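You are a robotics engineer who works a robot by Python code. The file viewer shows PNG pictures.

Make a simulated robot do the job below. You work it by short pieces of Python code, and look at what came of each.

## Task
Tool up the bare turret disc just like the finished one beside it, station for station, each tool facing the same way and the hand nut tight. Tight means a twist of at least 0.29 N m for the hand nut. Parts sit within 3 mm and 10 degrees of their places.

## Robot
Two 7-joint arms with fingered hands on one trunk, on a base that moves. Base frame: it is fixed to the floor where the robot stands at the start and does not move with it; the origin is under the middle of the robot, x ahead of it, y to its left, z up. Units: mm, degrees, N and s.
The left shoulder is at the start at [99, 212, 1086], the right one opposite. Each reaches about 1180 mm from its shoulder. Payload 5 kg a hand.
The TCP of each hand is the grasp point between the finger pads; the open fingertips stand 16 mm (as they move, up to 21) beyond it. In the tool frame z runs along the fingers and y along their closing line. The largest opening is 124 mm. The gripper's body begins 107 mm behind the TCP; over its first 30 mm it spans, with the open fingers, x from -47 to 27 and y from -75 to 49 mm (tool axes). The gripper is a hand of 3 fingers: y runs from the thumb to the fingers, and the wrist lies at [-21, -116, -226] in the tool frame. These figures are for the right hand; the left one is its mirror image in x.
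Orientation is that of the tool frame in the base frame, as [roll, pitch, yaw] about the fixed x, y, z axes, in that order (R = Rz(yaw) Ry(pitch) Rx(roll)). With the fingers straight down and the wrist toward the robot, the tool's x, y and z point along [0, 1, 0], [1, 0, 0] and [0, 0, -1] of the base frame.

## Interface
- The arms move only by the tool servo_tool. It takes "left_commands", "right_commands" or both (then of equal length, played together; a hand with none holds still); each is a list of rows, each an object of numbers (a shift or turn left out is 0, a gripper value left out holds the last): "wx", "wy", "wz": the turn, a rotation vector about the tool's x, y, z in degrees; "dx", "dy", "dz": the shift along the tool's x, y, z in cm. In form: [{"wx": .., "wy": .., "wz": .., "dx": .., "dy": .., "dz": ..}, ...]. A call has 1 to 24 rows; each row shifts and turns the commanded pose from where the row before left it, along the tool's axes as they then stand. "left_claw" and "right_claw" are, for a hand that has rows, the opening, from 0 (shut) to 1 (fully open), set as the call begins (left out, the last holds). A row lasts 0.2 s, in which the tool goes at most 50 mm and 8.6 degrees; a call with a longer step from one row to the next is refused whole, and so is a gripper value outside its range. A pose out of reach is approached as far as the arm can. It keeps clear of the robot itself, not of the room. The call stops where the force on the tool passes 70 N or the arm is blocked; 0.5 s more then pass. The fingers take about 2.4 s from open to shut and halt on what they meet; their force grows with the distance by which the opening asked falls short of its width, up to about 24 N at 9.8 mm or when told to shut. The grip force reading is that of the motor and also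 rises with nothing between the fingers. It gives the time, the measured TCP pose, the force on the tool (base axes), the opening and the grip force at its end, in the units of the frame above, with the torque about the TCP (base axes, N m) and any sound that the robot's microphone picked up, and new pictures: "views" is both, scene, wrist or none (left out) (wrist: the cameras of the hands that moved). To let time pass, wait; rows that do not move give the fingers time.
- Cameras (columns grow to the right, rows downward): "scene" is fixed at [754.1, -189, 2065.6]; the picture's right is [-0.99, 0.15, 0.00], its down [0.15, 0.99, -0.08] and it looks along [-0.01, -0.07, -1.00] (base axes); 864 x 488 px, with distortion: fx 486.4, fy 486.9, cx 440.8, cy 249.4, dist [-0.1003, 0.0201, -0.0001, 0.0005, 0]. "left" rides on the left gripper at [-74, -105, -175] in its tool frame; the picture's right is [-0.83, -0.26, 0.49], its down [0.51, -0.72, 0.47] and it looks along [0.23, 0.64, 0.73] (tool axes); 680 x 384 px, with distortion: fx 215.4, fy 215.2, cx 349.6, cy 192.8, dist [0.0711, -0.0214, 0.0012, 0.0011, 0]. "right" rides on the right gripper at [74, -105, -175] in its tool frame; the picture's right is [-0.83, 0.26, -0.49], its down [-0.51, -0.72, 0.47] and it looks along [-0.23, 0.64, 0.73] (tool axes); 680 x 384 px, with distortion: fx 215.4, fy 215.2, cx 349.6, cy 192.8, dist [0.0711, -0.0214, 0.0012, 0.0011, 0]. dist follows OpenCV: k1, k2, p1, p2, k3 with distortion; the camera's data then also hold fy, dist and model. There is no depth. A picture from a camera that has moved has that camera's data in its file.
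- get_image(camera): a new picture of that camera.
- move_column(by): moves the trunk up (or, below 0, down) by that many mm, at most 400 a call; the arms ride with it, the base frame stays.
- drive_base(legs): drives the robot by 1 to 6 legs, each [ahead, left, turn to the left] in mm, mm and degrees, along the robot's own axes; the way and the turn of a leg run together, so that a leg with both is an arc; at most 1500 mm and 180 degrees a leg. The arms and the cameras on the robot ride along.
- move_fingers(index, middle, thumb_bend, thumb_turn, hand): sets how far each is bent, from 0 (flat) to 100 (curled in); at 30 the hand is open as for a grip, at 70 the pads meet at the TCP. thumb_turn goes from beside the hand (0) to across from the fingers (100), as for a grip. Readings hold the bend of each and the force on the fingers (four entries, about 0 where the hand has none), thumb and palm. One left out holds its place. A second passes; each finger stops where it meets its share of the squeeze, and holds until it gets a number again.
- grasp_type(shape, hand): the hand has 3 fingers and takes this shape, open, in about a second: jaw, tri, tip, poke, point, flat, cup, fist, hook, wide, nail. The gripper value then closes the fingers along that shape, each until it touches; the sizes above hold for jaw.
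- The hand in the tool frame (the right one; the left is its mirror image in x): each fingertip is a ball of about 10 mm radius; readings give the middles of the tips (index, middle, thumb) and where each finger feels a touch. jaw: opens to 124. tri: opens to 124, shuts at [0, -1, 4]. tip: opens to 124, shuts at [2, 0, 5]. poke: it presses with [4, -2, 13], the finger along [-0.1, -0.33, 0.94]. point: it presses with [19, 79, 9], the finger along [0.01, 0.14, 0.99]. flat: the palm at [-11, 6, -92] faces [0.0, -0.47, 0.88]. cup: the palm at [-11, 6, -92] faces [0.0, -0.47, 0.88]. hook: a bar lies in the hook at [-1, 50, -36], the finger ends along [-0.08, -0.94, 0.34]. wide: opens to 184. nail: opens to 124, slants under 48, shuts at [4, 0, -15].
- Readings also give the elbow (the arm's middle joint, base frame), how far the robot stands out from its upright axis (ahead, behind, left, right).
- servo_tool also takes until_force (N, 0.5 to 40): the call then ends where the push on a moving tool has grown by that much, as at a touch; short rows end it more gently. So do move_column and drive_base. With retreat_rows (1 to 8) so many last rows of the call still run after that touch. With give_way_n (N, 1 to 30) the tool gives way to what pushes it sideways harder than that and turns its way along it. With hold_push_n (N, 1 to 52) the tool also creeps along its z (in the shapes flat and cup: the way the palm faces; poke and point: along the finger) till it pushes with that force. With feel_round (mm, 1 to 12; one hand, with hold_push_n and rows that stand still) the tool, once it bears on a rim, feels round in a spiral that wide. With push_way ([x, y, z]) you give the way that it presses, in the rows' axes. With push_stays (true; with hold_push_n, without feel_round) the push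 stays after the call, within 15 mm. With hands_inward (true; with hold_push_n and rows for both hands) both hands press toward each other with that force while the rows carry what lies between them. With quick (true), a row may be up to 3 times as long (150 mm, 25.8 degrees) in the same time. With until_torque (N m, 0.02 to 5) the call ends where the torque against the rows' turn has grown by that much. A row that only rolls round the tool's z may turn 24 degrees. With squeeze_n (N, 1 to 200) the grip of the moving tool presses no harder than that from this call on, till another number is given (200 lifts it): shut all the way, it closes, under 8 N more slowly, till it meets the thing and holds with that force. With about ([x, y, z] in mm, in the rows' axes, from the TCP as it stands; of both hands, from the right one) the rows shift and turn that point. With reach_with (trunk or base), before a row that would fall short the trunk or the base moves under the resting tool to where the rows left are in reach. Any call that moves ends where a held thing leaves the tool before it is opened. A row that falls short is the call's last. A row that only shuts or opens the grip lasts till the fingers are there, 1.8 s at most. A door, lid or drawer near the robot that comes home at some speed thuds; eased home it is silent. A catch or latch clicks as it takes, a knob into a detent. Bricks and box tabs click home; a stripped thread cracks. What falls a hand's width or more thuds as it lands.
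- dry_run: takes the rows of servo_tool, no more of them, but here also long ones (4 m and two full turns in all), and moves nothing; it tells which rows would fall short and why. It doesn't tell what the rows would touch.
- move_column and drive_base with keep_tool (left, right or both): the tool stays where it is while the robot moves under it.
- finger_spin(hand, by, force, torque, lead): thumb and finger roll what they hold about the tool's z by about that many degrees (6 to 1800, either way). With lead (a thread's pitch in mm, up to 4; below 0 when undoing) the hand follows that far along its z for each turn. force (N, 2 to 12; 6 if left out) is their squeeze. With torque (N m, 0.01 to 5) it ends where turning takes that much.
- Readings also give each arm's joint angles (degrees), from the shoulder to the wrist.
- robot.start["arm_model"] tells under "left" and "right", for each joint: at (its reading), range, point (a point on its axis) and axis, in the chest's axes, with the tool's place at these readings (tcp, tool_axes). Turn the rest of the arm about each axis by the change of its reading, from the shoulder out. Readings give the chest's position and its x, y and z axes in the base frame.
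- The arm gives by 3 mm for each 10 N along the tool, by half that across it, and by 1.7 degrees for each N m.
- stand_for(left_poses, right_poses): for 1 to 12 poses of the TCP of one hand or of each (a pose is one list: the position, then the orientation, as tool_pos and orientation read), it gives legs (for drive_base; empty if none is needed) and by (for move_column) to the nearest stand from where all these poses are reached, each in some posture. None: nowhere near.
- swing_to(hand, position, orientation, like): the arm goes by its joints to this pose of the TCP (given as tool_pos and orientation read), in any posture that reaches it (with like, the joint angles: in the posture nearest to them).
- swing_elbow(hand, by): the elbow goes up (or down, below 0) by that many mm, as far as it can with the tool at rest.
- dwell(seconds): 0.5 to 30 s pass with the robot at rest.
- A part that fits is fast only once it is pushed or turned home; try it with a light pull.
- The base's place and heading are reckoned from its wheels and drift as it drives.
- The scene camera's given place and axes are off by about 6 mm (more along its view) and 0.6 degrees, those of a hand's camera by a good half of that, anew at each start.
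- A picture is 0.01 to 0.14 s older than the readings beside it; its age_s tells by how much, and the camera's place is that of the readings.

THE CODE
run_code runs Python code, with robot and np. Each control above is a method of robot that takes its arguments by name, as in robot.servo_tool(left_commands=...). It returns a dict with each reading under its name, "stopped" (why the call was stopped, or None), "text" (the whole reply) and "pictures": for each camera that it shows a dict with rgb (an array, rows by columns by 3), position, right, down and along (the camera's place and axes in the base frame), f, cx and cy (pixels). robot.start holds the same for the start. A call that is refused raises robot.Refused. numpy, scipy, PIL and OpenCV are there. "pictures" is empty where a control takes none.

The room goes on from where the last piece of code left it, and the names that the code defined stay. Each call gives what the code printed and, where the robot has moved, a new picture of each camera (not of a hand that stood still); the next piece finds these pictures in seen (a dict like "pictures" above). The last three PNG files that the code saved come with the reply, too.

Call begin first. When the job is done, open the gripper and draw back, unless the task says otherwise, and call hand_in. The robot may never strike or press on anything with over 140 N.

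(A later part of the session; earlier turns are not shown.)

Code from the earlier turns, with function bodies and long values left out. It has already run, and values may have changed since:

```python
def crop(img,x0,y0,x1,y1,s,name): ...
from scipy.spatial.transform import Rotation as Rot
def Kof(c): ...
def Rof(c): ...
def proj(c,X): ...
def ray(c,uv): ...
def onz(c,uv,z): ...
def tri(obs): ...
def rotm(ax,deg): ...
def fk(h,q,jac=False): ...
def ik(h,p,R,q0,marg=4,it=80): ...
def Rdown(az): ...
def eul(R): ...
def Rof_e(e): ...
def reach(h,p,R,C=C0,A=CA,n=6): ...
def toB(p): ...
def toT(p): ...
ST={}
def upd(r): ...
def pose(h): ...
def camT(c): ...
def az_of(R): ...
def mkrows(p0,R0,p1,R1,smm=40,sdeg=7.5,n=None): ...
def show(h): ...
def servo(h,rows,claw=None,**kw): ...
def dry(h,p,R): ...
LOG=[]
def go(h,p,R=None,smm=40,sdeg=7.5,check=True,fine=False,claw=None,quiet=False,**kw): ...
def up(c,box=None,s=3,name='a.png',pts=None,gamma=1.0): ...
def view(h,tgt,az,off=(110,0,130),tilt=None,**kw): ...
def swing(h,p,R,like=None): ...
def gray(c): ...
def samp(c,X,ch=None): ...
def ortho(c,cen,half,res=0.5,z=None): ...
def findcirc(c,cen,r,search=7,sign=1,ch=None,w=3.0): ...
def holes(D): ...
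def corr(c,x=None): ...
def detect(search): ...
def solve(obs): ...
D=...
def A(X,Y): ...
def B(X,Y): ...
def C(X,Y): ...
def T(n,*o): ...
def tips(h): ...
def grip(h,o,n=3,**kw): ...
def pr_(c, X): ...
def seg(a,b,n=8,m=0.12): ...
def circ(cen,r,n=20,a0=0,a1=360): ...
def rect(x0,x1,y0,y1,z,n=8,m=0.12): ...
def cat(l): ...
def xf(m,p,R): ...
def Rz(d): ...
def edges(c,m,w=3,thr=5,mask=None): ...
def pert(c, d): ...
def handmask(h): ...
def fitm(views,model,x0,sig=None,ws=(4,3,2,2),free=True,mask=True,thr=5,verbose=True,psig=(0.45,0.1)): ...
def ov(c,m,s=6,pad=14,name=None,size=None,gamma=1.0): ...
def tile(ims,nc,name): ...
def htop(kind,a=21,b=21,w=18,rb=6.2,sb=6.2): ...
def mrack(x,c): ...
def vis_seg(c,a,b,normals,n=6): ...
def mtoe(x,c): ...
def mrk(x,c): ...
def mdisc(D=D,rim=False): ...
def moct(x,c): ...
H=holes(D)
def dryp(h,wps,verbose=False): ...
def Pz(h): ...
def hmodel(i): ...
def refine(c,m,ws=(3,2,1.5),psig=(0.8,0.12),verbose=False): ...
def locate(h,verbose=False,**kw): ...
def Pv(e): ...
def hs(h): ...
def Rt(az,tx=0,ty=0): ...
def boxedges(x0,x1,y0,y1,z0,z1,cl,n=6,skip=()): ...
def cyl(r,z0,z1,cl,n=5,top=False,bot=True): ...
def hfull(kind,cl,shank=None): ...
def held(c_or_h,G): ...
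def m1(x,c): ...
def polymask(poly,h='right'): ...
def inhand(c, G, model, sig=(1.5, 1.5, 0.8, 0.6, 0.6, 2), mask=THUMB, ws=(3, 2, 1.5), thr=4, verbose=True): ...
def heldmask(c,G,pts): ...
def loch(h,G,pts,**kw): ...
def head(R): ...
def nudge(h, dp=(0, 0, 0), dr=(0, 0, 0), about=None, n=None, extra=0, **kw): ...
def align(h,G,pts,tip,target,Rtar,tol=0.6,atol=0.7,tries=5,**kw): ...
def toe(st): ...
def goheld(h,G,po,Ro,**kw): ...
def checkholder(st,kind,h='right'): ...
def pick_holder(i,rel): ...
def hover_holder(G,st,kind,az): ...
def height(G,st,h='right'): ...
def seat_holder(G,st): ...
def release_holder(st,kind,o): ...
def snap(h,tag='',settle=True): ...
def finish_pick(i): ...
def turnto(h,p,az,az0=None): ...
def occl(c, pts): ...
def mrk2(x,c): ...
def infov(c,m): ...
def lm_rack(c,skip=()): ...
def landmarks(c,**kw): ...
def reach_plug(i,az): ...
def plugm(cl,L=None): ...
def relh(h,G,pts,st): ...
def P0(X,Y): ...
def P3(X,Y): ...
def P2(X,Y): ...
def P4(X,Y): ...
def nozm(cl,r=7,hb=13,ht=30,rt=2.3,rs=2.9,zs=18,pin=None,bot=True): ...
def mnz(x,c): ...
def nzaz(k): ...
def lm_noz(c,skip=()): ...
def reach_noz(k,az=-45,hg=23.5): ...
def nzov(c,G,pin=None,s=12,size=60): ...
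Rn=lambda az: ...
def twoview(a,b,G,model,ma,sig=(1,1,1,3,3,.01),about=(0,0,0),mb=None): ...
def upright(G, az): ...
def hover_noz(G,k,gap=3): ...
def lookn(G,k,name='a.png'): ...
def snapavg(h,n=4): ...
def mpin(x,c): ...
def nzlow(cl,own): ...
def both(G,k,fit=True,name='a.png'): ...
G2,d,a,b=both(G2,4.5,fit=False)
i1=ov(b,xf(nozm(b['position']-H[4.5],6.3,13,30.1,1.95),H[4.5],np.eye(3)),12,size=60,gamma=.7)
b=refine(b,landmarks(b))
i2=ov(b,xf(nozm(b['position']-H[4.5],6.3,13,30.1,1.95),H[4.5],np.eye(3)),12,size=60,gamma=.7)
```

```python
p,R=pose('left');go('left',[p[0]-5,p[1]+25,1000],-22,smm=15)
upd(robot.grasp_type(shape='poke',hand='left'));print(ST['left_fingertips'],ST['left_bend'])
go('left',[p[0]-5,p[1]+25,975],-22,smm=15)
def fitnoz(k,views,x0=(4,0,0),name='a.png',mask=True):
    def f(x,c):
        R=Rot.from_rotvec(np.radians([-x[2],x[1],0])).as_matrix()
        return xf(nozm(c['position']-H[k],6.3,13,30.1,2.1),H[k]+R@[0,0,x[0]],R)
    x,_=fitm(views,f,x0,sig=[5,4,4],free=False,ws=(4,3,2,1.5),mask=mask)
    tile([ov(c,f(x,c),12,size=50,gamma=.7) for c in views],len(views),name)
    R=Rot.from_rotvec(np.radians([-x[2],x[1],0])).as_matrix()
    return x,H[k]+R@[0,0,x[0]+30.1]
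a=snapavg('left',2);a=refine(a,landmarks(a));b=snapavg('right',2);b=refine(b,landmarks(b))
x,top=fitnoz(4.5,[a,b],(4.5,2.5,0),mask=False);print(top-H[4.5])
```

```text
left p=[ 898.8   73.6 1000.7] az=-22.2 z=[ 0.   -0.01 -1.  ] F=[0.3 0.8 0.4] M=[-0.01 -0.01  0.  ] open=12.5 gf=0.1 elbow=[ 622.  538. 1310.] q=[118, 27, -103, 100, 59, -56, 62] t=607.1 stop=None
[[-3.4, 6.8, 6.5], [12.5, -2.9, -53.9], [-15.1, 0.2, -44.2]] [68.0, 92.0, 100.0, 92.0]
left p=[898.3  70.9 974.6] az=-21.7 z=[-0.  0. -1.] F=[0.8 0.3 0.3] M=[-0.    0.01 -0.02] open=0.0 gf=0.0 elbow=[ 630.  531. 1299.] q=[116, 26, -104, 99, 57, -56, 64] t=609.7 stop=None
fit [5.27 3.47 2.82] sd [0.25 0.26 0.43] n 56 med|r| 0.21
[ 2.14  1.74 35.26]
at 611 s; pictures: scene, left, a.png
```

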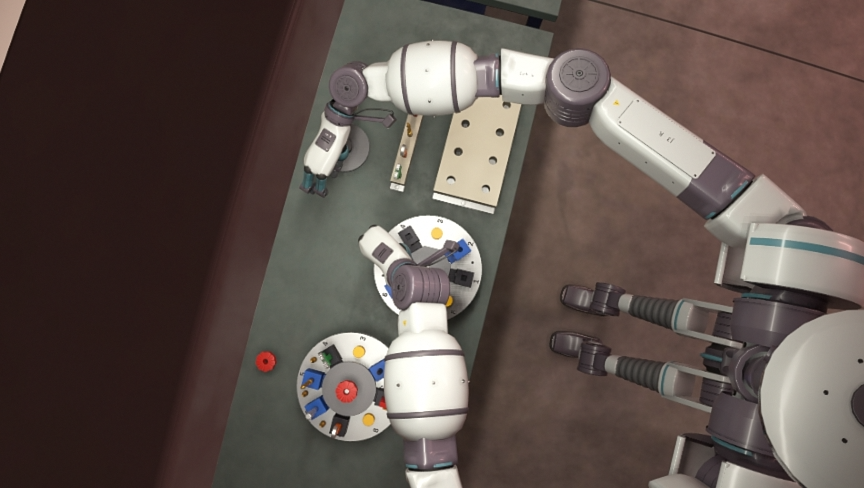

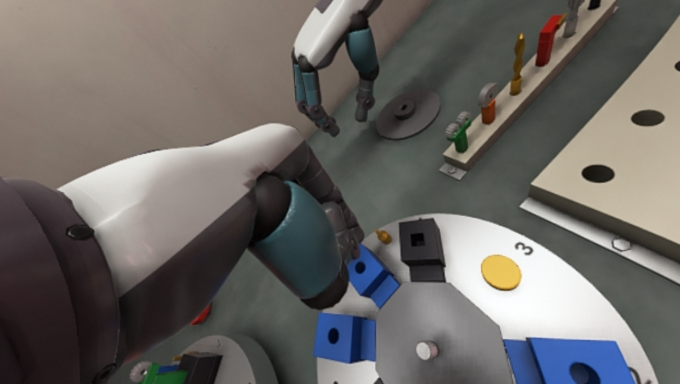

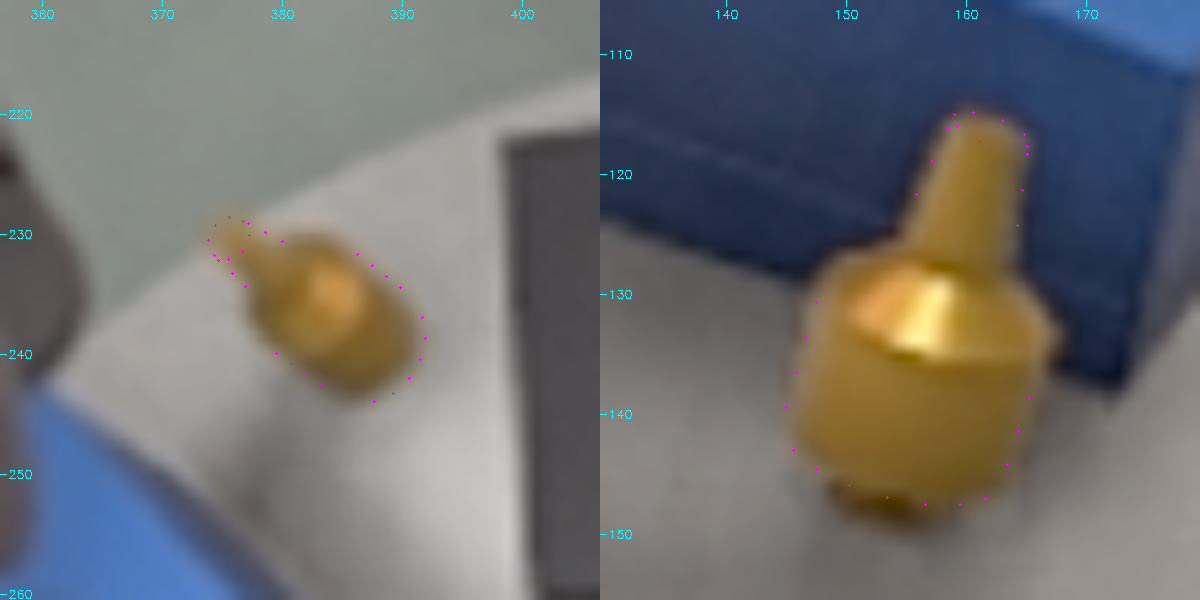

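```python
POKE=np.array([-3.4,5.5,15.5])
def poke_over(top,az,gap=4,h='left'):
    R=Rdown(az);pk=POKE*([1,1,1] if h=='left' else [-1,1,1]);tg=top+[0,0,gap]-R@pk
    go(h,tg+[0,0,15],R,smm=15,quiet=True)
    go(h,tg,R,smm=5,quiet=True)
    for j in range(4):
        c=snap(h);e=refine(c,landmarks(c));err=tg-e['pose'][0];print('  err',err.round(2),e['q'])
        if np.linalg.norm(err[:2])<0.8 or j==3:break
        nudge(h,err*.8)
poke_over(top,-22)
b=snapavg('right',2);i1=up(b,(130,85,200,155),10,None,gamma=.7)
r=nudge('left',(0,0,-7),n=7,until_force=2);show('left');hs('left')
b=snapavg('right',2);i2=up(b,(130,85,200,155),10,None,gamma=.7);tile([i1,i2],2,'a.png')
```

```text
err [ 0.45 -0.41 -2.12] (143, 0.18)
left p=[903.8  55.5 951.3] az=-21.8 z=[-0.  0. -1.] F=[-0.8  0.6 -0.5] M=[-0.    0.01 -0.01] open=0.0 gf=0.0 elbow=[ 635.  509. 1290.] q=[114, 24, -105, 97, 56, -55, 65] t=615.3 stop=None
  fingers [0.2, 0.1, 0.0, 0.0, 0.0, 0.1] [[-4.5, 0.6, 4.8], [11.8, -4.2, -55.7], [-8.9, -3.7, -49.5]] [[0.5, 2.6, 6.5], None, [2.2, -2.4, 5.9]] | []
at 616 s; pictures: scene, left, a.png
```

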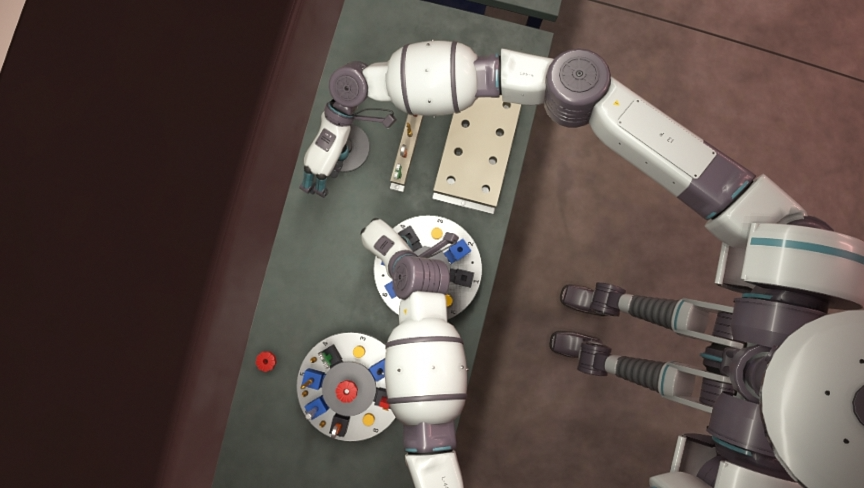

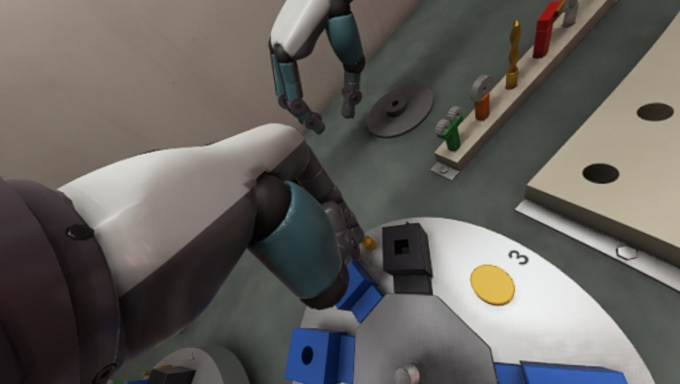

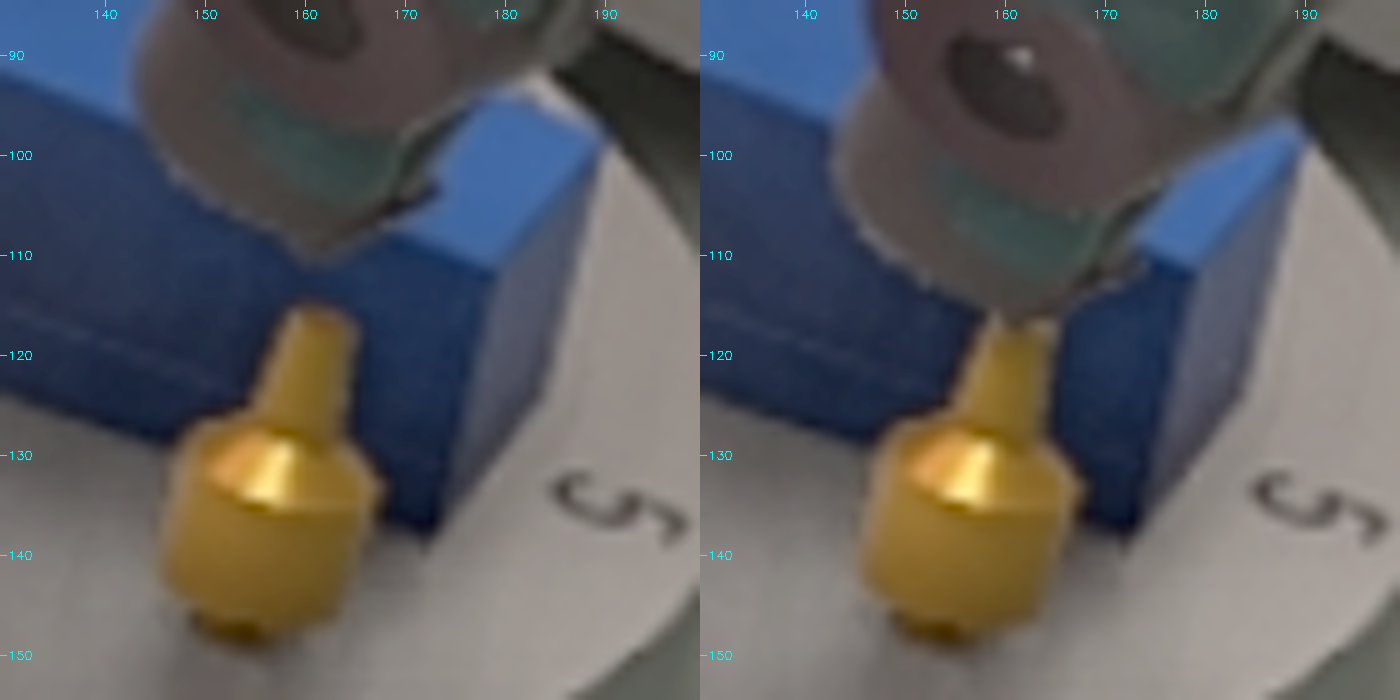

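```python
R=Rdown(-22)
nudge('left',R@[0.7,3.5,-2],n=2)
r=nudge('left',(0,0,-6),n=6,until_force=2);show('left');hs('left')
b=snapavg('right',2);i1=up(b,(130,85,200,155),10,None,gamma=.7)
r=nudge('left',(-2,-1.7,-7),n=10,until_force=15);show('left');hs('left')
b=snapavg('right',2);b=refine(b,landmarks(b));i2=up(b,(130,85,200,155),10,None,pr_(b,xf(nozm(b['position']-H[4.5],6.3,13,30.1,1.95),H[4.5],np.eye(3))[0]),gamma=.7);tile([i1,i2],2,'a.png')
```

```text
left p=[906.1  53.5 947.4] az=-21.8 z=[-0.  0. -1.] F=[ 0.1 -0.2  0.7] M=[-0.    0.01  0.02] open=0.0 gf=0.0 elbow=[ 635.  510. 1283.] q=[114, 24, -105, 96, 56, -55, 64] t=618.4 stop=stopped in row 6 (left hand): the force on the tool changed by as much as was asked; the commanded pose now lies on the row's line, as far along as the tool got
  fingers [1.0, 0.0, 0.0, 0.0, 0.1, 0.0] [[-4.6, 0.4, 4.2], [11.8, -4.2, -55.7], [-8.9, -3.7, -49.5]] [[-5.2, 0.1, 13.9], None, None] | ["stopped in row 6 (left hand): the force on the tool changed by as much as was asked; the commanded pose now lies on the row's line, as far along as the tool got"]
left p=[904.8  53.6 946. ] az=-21.7 z=[ 0.  0. -1.] F=[ 2.  -0.9  8. ] M=[-0.09 -0.01  0.  ] open=0.0 gf=0.1 elbow=[ 637.  509. 1279.] q=[114, 24, -105, 96, 55, -55, 65] t=621.4 stop=None
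  fingers [6.8, 0.0, 0.0, 0.0, 0.0, 0.0] [[-4.9, -3.1, 1.6], [11.8, -4.2, -55.7], [-8.9, -3.7, -49.5]] [[-5.2, -1.9, 10.6], None, None] | []
at 622 s; pictures: scene, left, a.png
```

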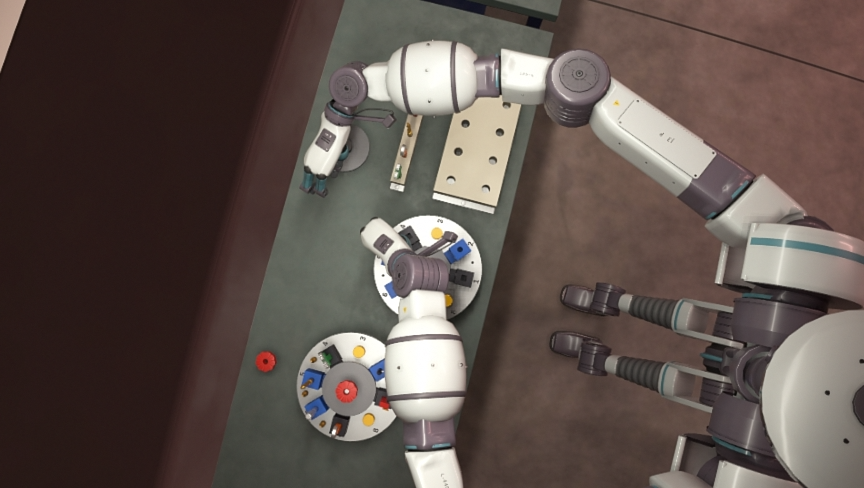

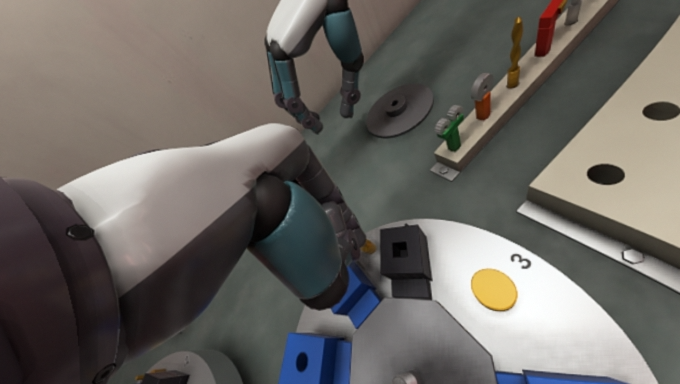

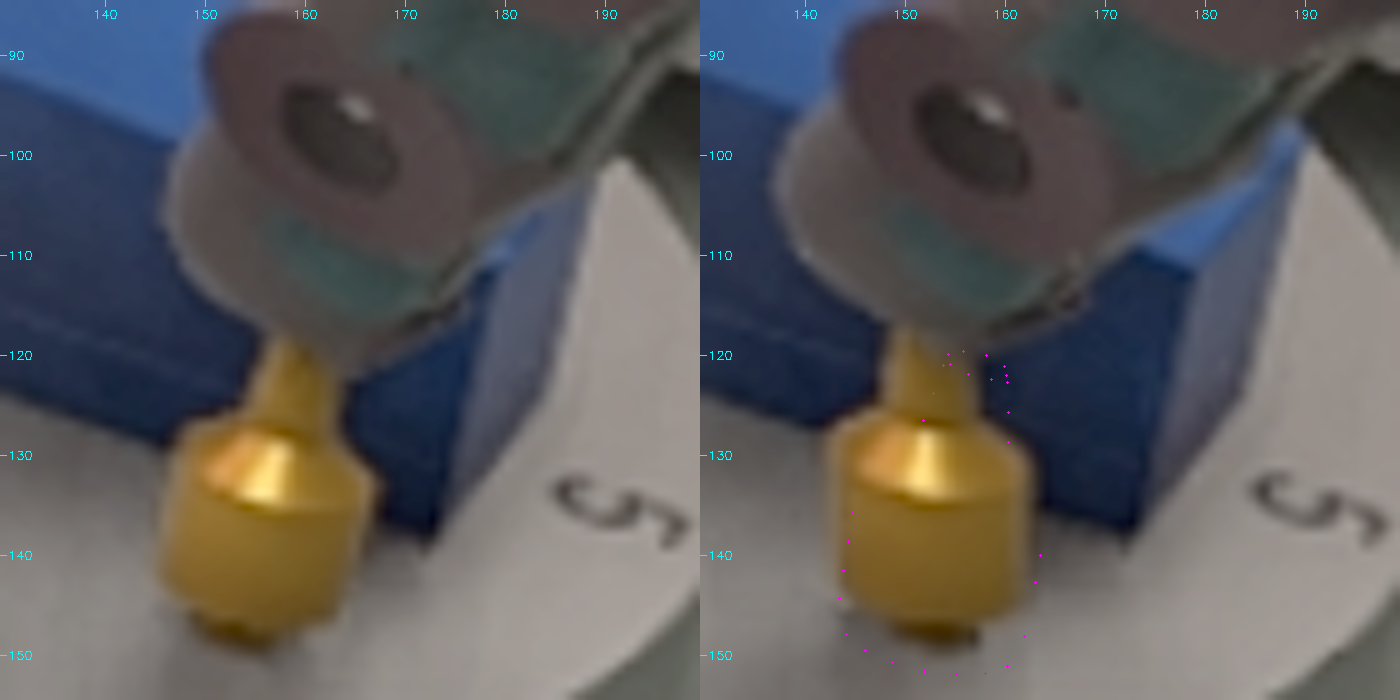

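```python
nudge('left',(1.5,1,10),n=5);show('left')
FV=[c for c in LOG if c['h']!='scene' and np.all(np.abs(pr_(c,np.array([[815,369,915.]]))[0]-[340,192])<[320,180]) and np.linalg.norm(c['position']-[815,369,915])<380 and (np.array([815,369,915])-c['position'])@c['along']>0]
print([(c['id'],c['h'],int(np.linalg.norm(c['position']-[815,369,915]))) for c in FV])
def mfin(x,c):
    u,v,z,t=x;l=[circ((u,v,z),129.65,60)]
    for s_ in (1,2,5,6):
        a=np.radians(180+45*(s_-1)+t)
        l.append(xf(rect(-20.9,19.8,-18,18,0),(u+87.8*np.cos(a),v+87.8*np.sin(a),z+33.8),Rz(t+45*(s_-1))))
    return cat(l)
FL=[LOG[i] for i in (0,3,4,5,6)]
xf_,FLc=fitm(FL,mfin,[914,409,900.7,.6],ws=(6,4,3,2,1.5),psig=(.8,.12))
ov(FLc[0],mfin(xf_,0),4,name='a.png');
```

```text
left p=[905.6  55.3 951.6] az=-21.8 z=[-0.  0. -1.] F=[ 0.1 -0.8 -0.5] M=[0.02 0.01 0.01] open=0.0 gf=0.1 elbow=[ 637.  509. 1286.] q=[114, 24, -104, 96, 56, -55, 64] t=623.4 stop=None
[(0, 'left', 329), (3, 'left', 340), (4, 'left', 370), (5, 'left', 317), (6, 'left', 332), (9, 'left', 354), (68, 'right', 368), (69, 'right', 369), (70, 'right', 369), (71, 'right', 369), (72, 'right', 371), (74, 'right', 368), (76, 'right', 352), (99, 'right', 280), (100, 'right', 281), (101, 'right', 282), (102, 'right', 277), (103, 'right', 253), (104, 'right', 322), (116, 'right', 337), (117, 'right', 337), (118, 'right', 335), (119, 'right', 315), (120, 'right', 371), (148, 'left', 295), (149, 'left', 295), (150, 'left', 275), (151, 'left', 308), (152, 'left', 340), (153, 'left', 297), (154, 'left', 297), (155, 'left', 286), (156, 'left', 286), (157, 'left', 289), (158, 'left', 289), (159, 'left', 297)]
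fit [910.26 409.04 901.08   0.65] sd [0.38 0.38 0.39 0.06] n 867 med|r| 0.18
at 623 s; pictures: scene, left, a.png
```

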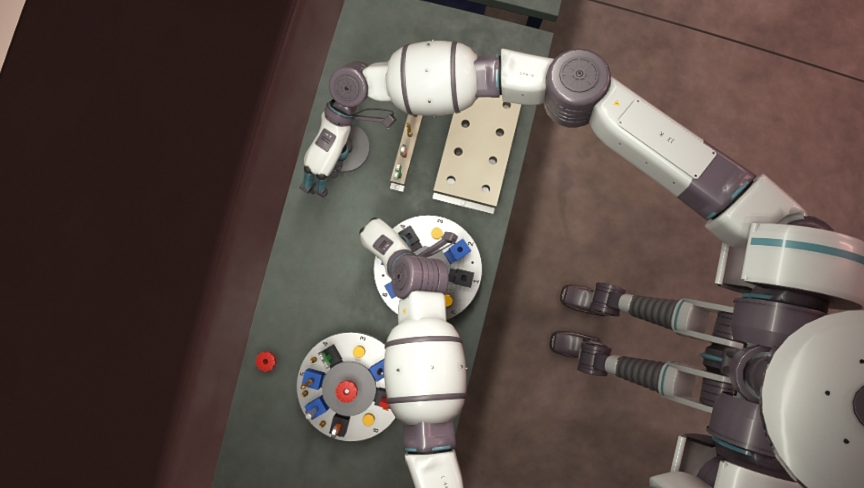

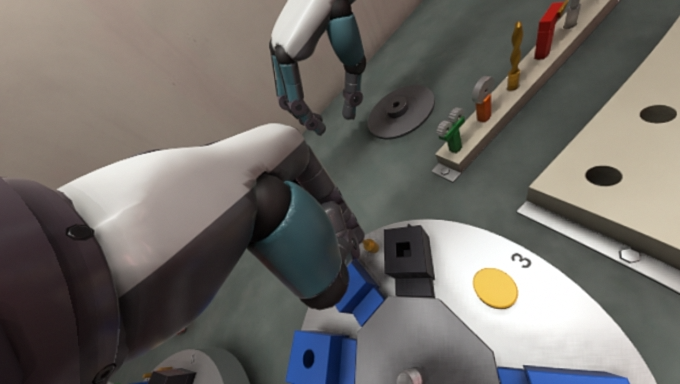

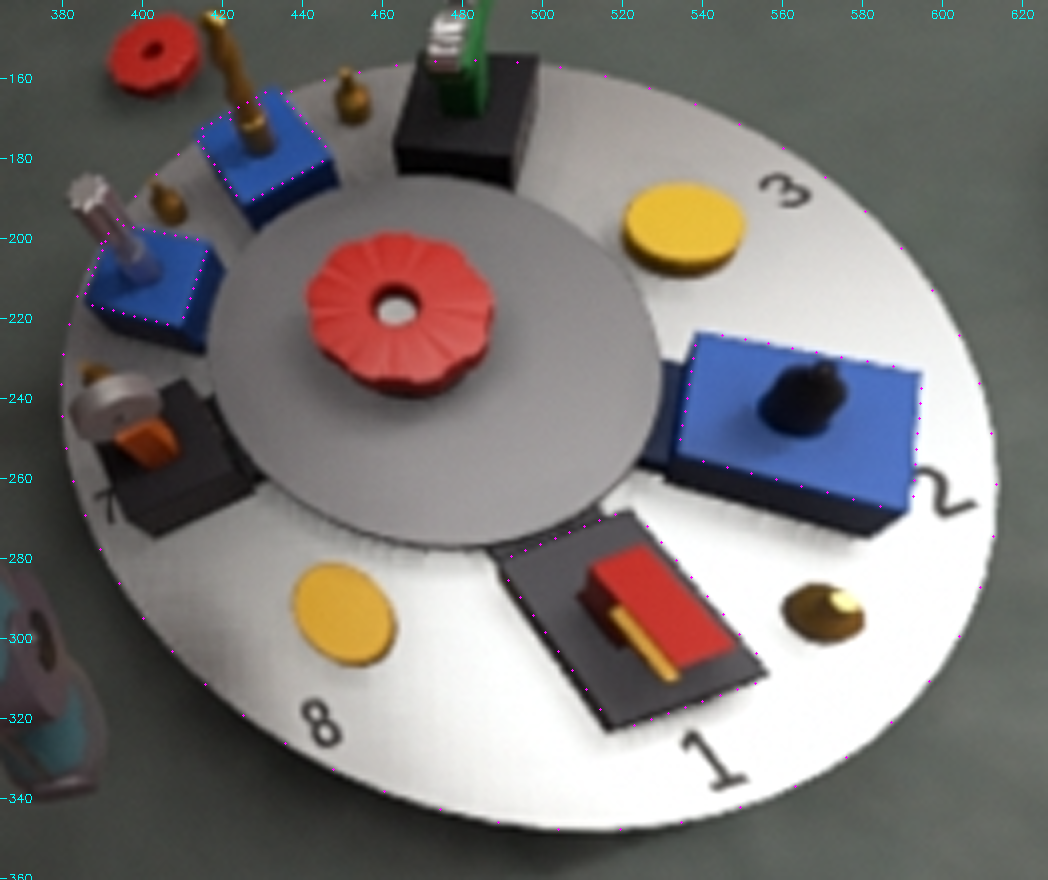

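```python
DF=np.r_[xf_,D[4],D[5]];HF=holes(DF)
side=[refine(LOG[i],infov(LOG[i],mfin(xf_,0)),ws=(4,3,2),psig=(1,.12)) for i in (68,103,151,149)]
vs=side+FLc
x,_=fitm(vs,lambda x,c:xf(nozm(c['position']-HF[1.5],6.3,13,30.1,2.1),HF[1.5]+x,np.eye(3)),[0,0,0],free=False,ws=(4,3,2))
tile([ov(c,xf(nozm(c['position']-HF[1.5],6.3,13,30.1,2.1),HF[1.5],np.eye(3)),10,size=40,gamma=.7) for c in side+[FLc[2],FLc[4]]],3,'a.png')
```

```text
fit [ 0.09  0.23 -0.15] sd [0.07 0.07 0.15] n 226 med|r| 0.22
at 623 s; pictures: a.png
```

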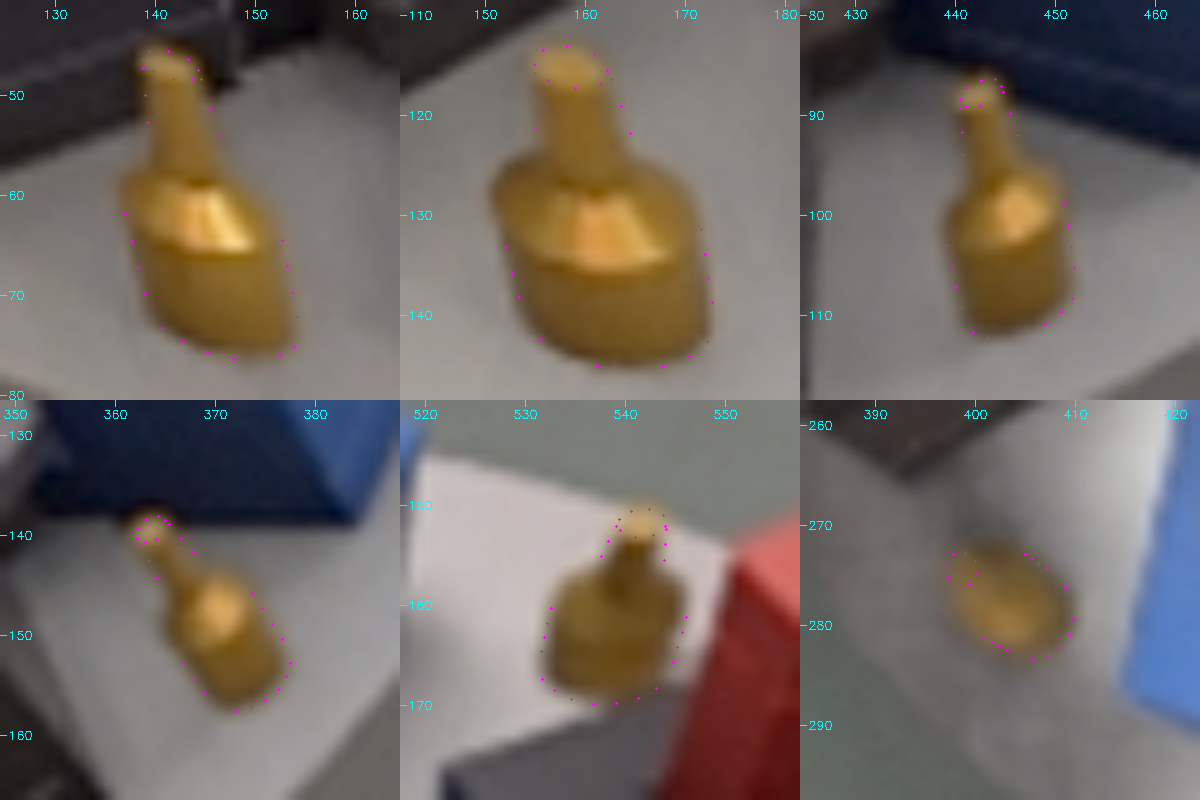

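```python
def Rpoke(az,h='left'):
    d=np.array([0.1 if h=='left' else -0.1,-0.33,0.94]);d/=np.linalg.norm(d)
    ax=np.cross(d,[0,0,1.]);ang=np.arcsin(np.linalg.norm(ax))
    return Rdown(az)@Rot.from_rotvec(ax/np.linalg.norm(ax)*ang).as_matrix()
PK=np.array([-4.5,0.5,4.6])+9.6*np.array([0.1,-0.33,0.94])
p,R=pose('left');go('left',[p[0]-5,p[1]+22,978],Rpoke(-22),smm=10)
a=snapavg('left',2);a=refine(a,landmarks(a));b=snapavg('right',2);b=refine(b,landmarks(b))
x,top=fitnoz(4.5,[a,b],(5,-2,0),mask=False,name='b.png');print(top-H[4.5])
def poke_over(top,az,gap=3,h='left'):
    R=Rpoke(az,h);pk=PK*([1,1,1] if h=='left' else [-1,1,1]);tg=top+[0,0,gap]-R@pk
    go(h,tg+[0,0,15],R,smm=15,quiet=True)
    go(h,tg,R,smm=5,quiet=True)
    for j in range(5):
        c=snap(h);e=refine(c,landmarks(c));err=tg-e['pose'][0];print('  err',err.round(2),e['q'])
        if (np.linalg.norm(err[:2])<0.7 and abs(err[2])<1.5) or j==4:break
        nudge(h,err*.8)
poke_over(top,-22)
r=nudge('left',(0,0,-7),n=7,until_force=2);show('left');hs('left')
def sideview(k,name=None,box=(130,85,200,155)):
    b=snapavg('right',2);b=refine(b,landmarks(b));return ov(b,xf(nozm(b['position']-H[k],6.3,13,30.1,1.95),H[k],np.eye(3)),10,size=70,gamma=.7,name=name)
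sideview(4.5,'a.png');
```

```text
left p=[900.5  76.1 977.2] az=-21.1 z=[ 0.27 -0.21 -0.94] F=[0.5 0.1 0.2] M=[ 0.02 -0.   -0.01] open=0.0 gf=0.1 elbow=[ 593.  589. 1238.] q=[107, 34, -100, 109, 27, -49, 80] t=624.8 stop=None
fit [ 4.94 -2.8   1.45] sd [0.21 0.27 0.39] n 56 med|r| 0.22
[-1.71  0.88 34.99]
  err [0.25 0.49 0.14] (127, 0.17)
left p=[902.3  53.9 946.2] az=-20.9 z=[ 0.27 -0.21 -0.94] F=[ 0.  -1.1  0.9] M=[-0.03  0.03  0.01] open=0.0 gf=0.1 elbow=[ 602.  569. 1214.] q=[104, 32, -100, 106, 23, -49, 82] t=630.5 stop=stopped in row 7 (left hand): the force on the tool changed by as much as was asked; the commanded pose now lies on the row's line, as far along as the tool got
  fingers [1.2, 0.1, 0.1, 0.1, 0.0, 0.1] [[-3.8, 2.5, 4.1], [11.8, -4.2, -55.7], [-9.4, -3.8, -50.5]] [[-3.5, -1.6, 12.7], None, None] | ["stopped in row 7 (left hand): the force on the tool changed by as much as was asked; the commanded pose now lies on the row's line, as far along as the tool got"]
at 631 s; pictures: scene, left, b.png, a.png
```

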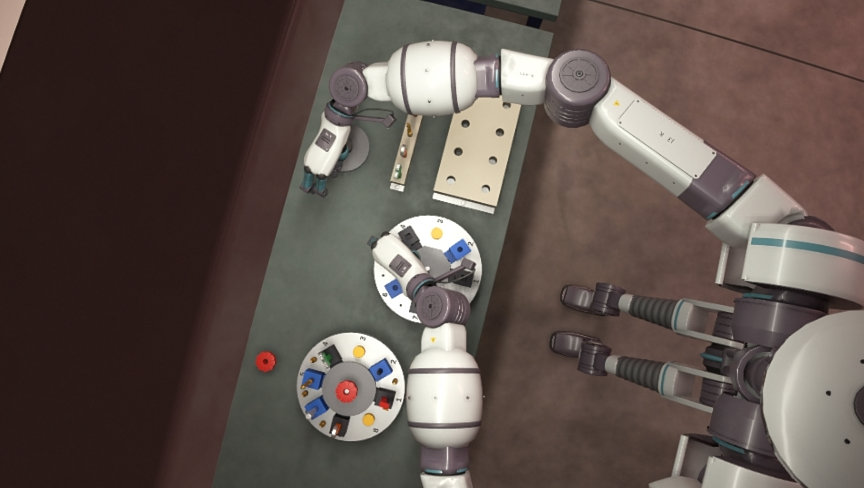

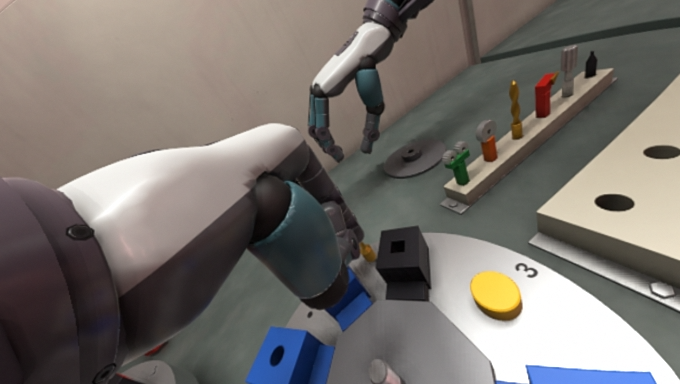

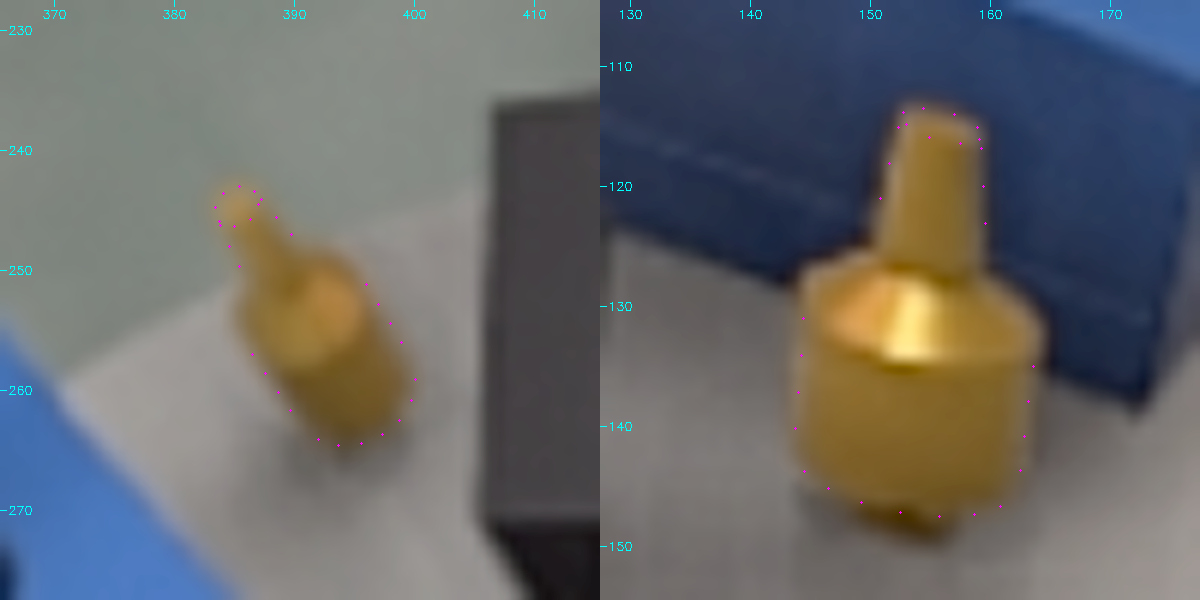

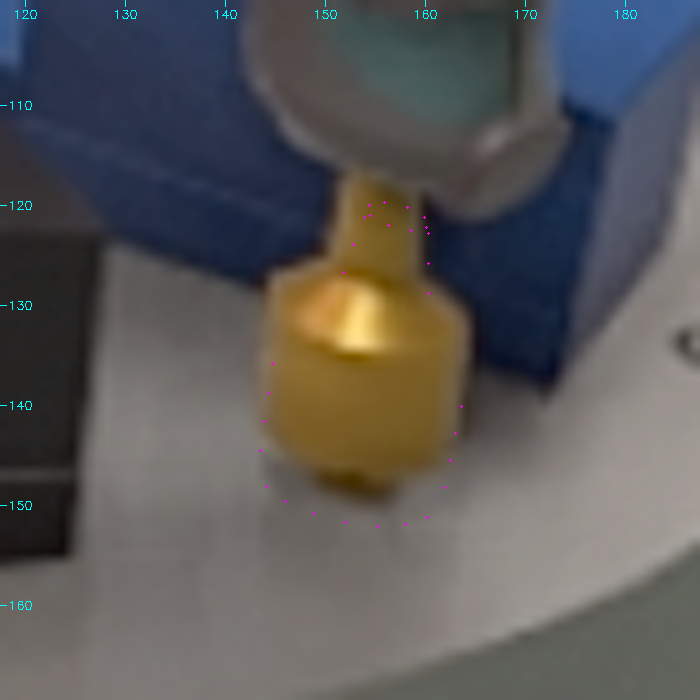

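```python
ims=[]
r=nudge('left',(1.3,-0.6,-4),n=4,until_force=20);show('left');hs('left');ims.append(sideview(4.5))
r=nudge('left',(0,0,-4),n=4,until_force=12);show('left');hs('left');ims.append(sideview(4.5))
tile(ims,2,'a.png');print(ST['text'][-300:])
```

```text
left p=[903.9  54.  945.4] az=-20.9 z=[ 0.27 -0.22 -0.94] F=[-0.5  0.2  5.6] M=[-0.06 -0.01  0.  ] open=0.0 gf=0.0 elbow=[ 600.  570. 1216.] q=[104, 32, -100, 106, 23, -49, 82] t=632.2 stop=None
  fingers [5.8, 0.0, 0.0, 0.0, 0.0, 0.1] [[-5.4, 0.8, 4.0], [11.8, -4.2, -55.7], [-9.1, -4.9, -49.0]] [[-4.1, -0.8, 10.0], None, None] | []
left p=[903.4  53.8 942.7] az=-21.1 z=[ 0.27 -0.22 -0.94] F=[-0.3  1.   9.7] M=[-0.06 -0.   -0.04] open=0.0 gf=0.1 elbow=[ 603.  568. 1212.] q=[104, 32, -100, 106, 23, -49, 82] t=634.0 stop=None
  fingers [9.6, 0.1, 0.0, 0.0, 0.0, 0.1] [[-4.9, 1.6, 3.8], [11.8, -4.2, -55.7], [-9.9, -5.6, -49.3]] [[-3.4, -2.3, 9.6], None, None] | []
8.2]
right_elbow: [448.8, -515.2, 1190.7]
trunk travel left (down, up): [-476.0, 88.0]
robot x, y, heading: [168.2, 66.9, -21.4]
stands out: [993.0, 260.0, 511.0, 533.0]
chest position: [206.7, 51.6, 1293.0]
chest axes: [[0.858, -0.3369, -0.3878], [0.3655, 0.9308, -0.0001], [0.361, -0.1416, 0.9218]]
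at 635 s; pictures: scene, a.png
```

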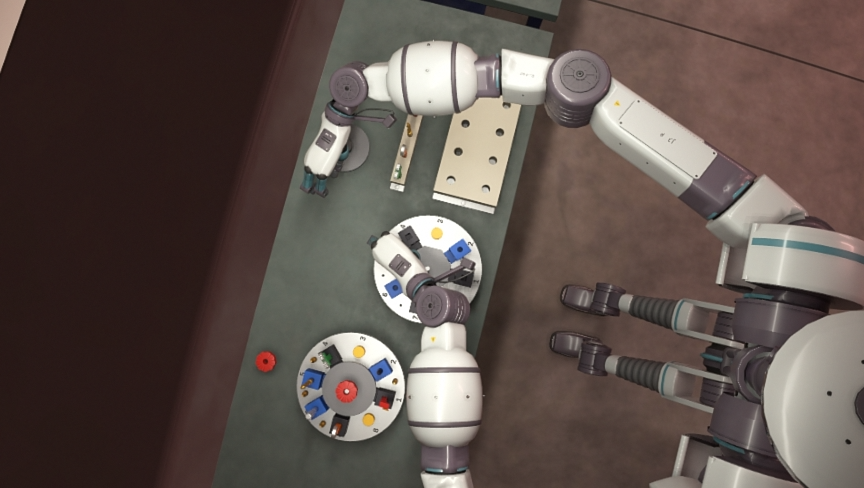

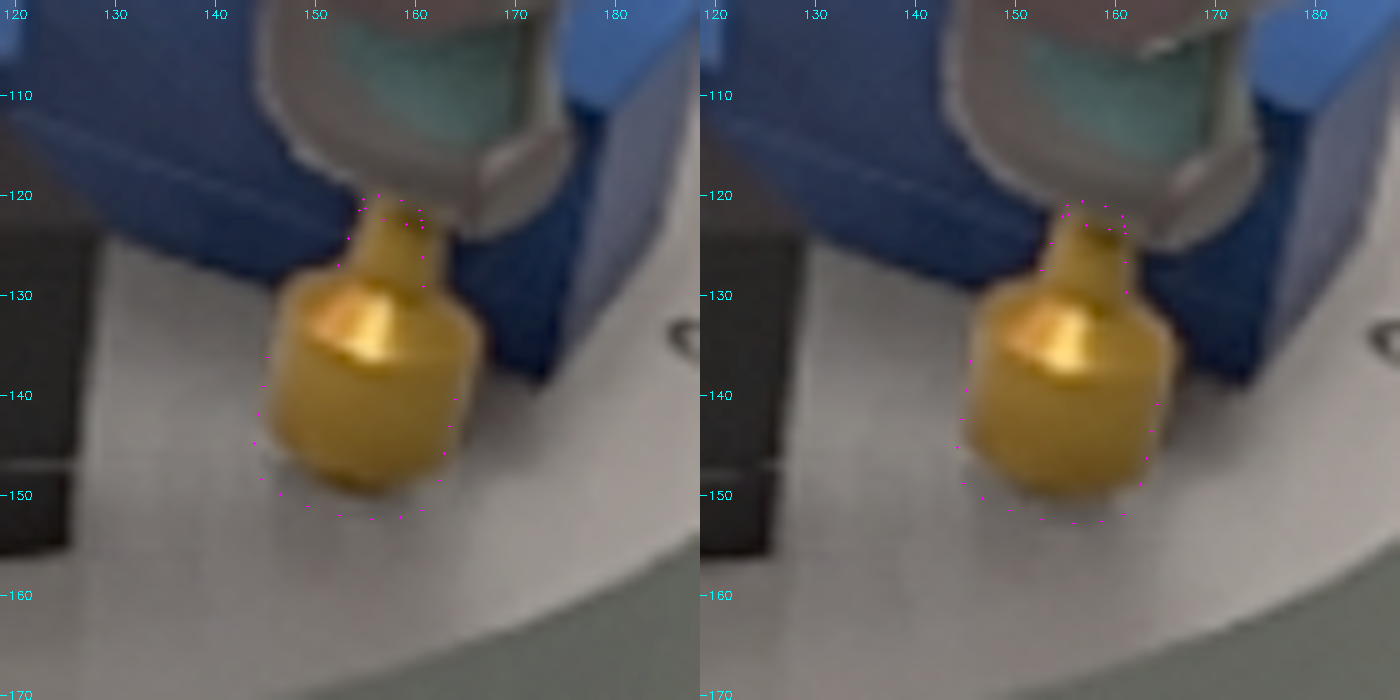

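```python
ims=[]
def sounds():return [l for l in ST['text'].split('\n') if not l.startswith(('left','right','time','trunk','robot','stands','chest'))]
for i in range(2):
    r=nudge('left',(0,0,-4),n=4,until_force=12);show('left');hs('left');print(sounds());ims.append(sideview(4.5))
tile(ims,2,'a.png')
```

```text
left p=[903.5  54.4 940.2] az=-21.1 z=[ 0.27 -0.22 -0.94] F=[-1.6 -0.4  9.4] M=[-0.06 -0.   -0.02] open=0.0 gf=0.1 elbow=[ 603.  568. 1210.] q=[103, 32, -100, 105, 22, -48, 82] t=635.9 stop=None
  fingers [9.5, 0.0, 0.0, 0.1, 0.0, 0.1] [[-4.5, 1.2, 4.1], [11.8, -4.2, -55.7], [-9.9, -5.6, -49.3]] [[-3.7, -2.4, 9.5], None, None] | ['heard: snap']
['heard: snap']
left p=[902.8  53.7 939.7] az=-21.1 z=[ 0.27 -0.22 -0.94] F=[-1.1 -0.1 13. ] M=[-0.06 -0.03  0.03] open=0.0 gf=0.1 elbow=[ 602.  571. 1208.] q=[103, 32, -99, 105, 22, -48, 82] t=637.6 stop=None
  fingers [12.8, 0.0, 0.0, 0.0, 0.0, 0.0] [[-4.5, 1.2, 4.1], [11.8, -4.2, -55.7], [-9.9, -5.6, -49.3]] [[-4.1, -1.6, 10.0], None, None] | []
[]
at 638 s; pictures: scene, left, a.png
```

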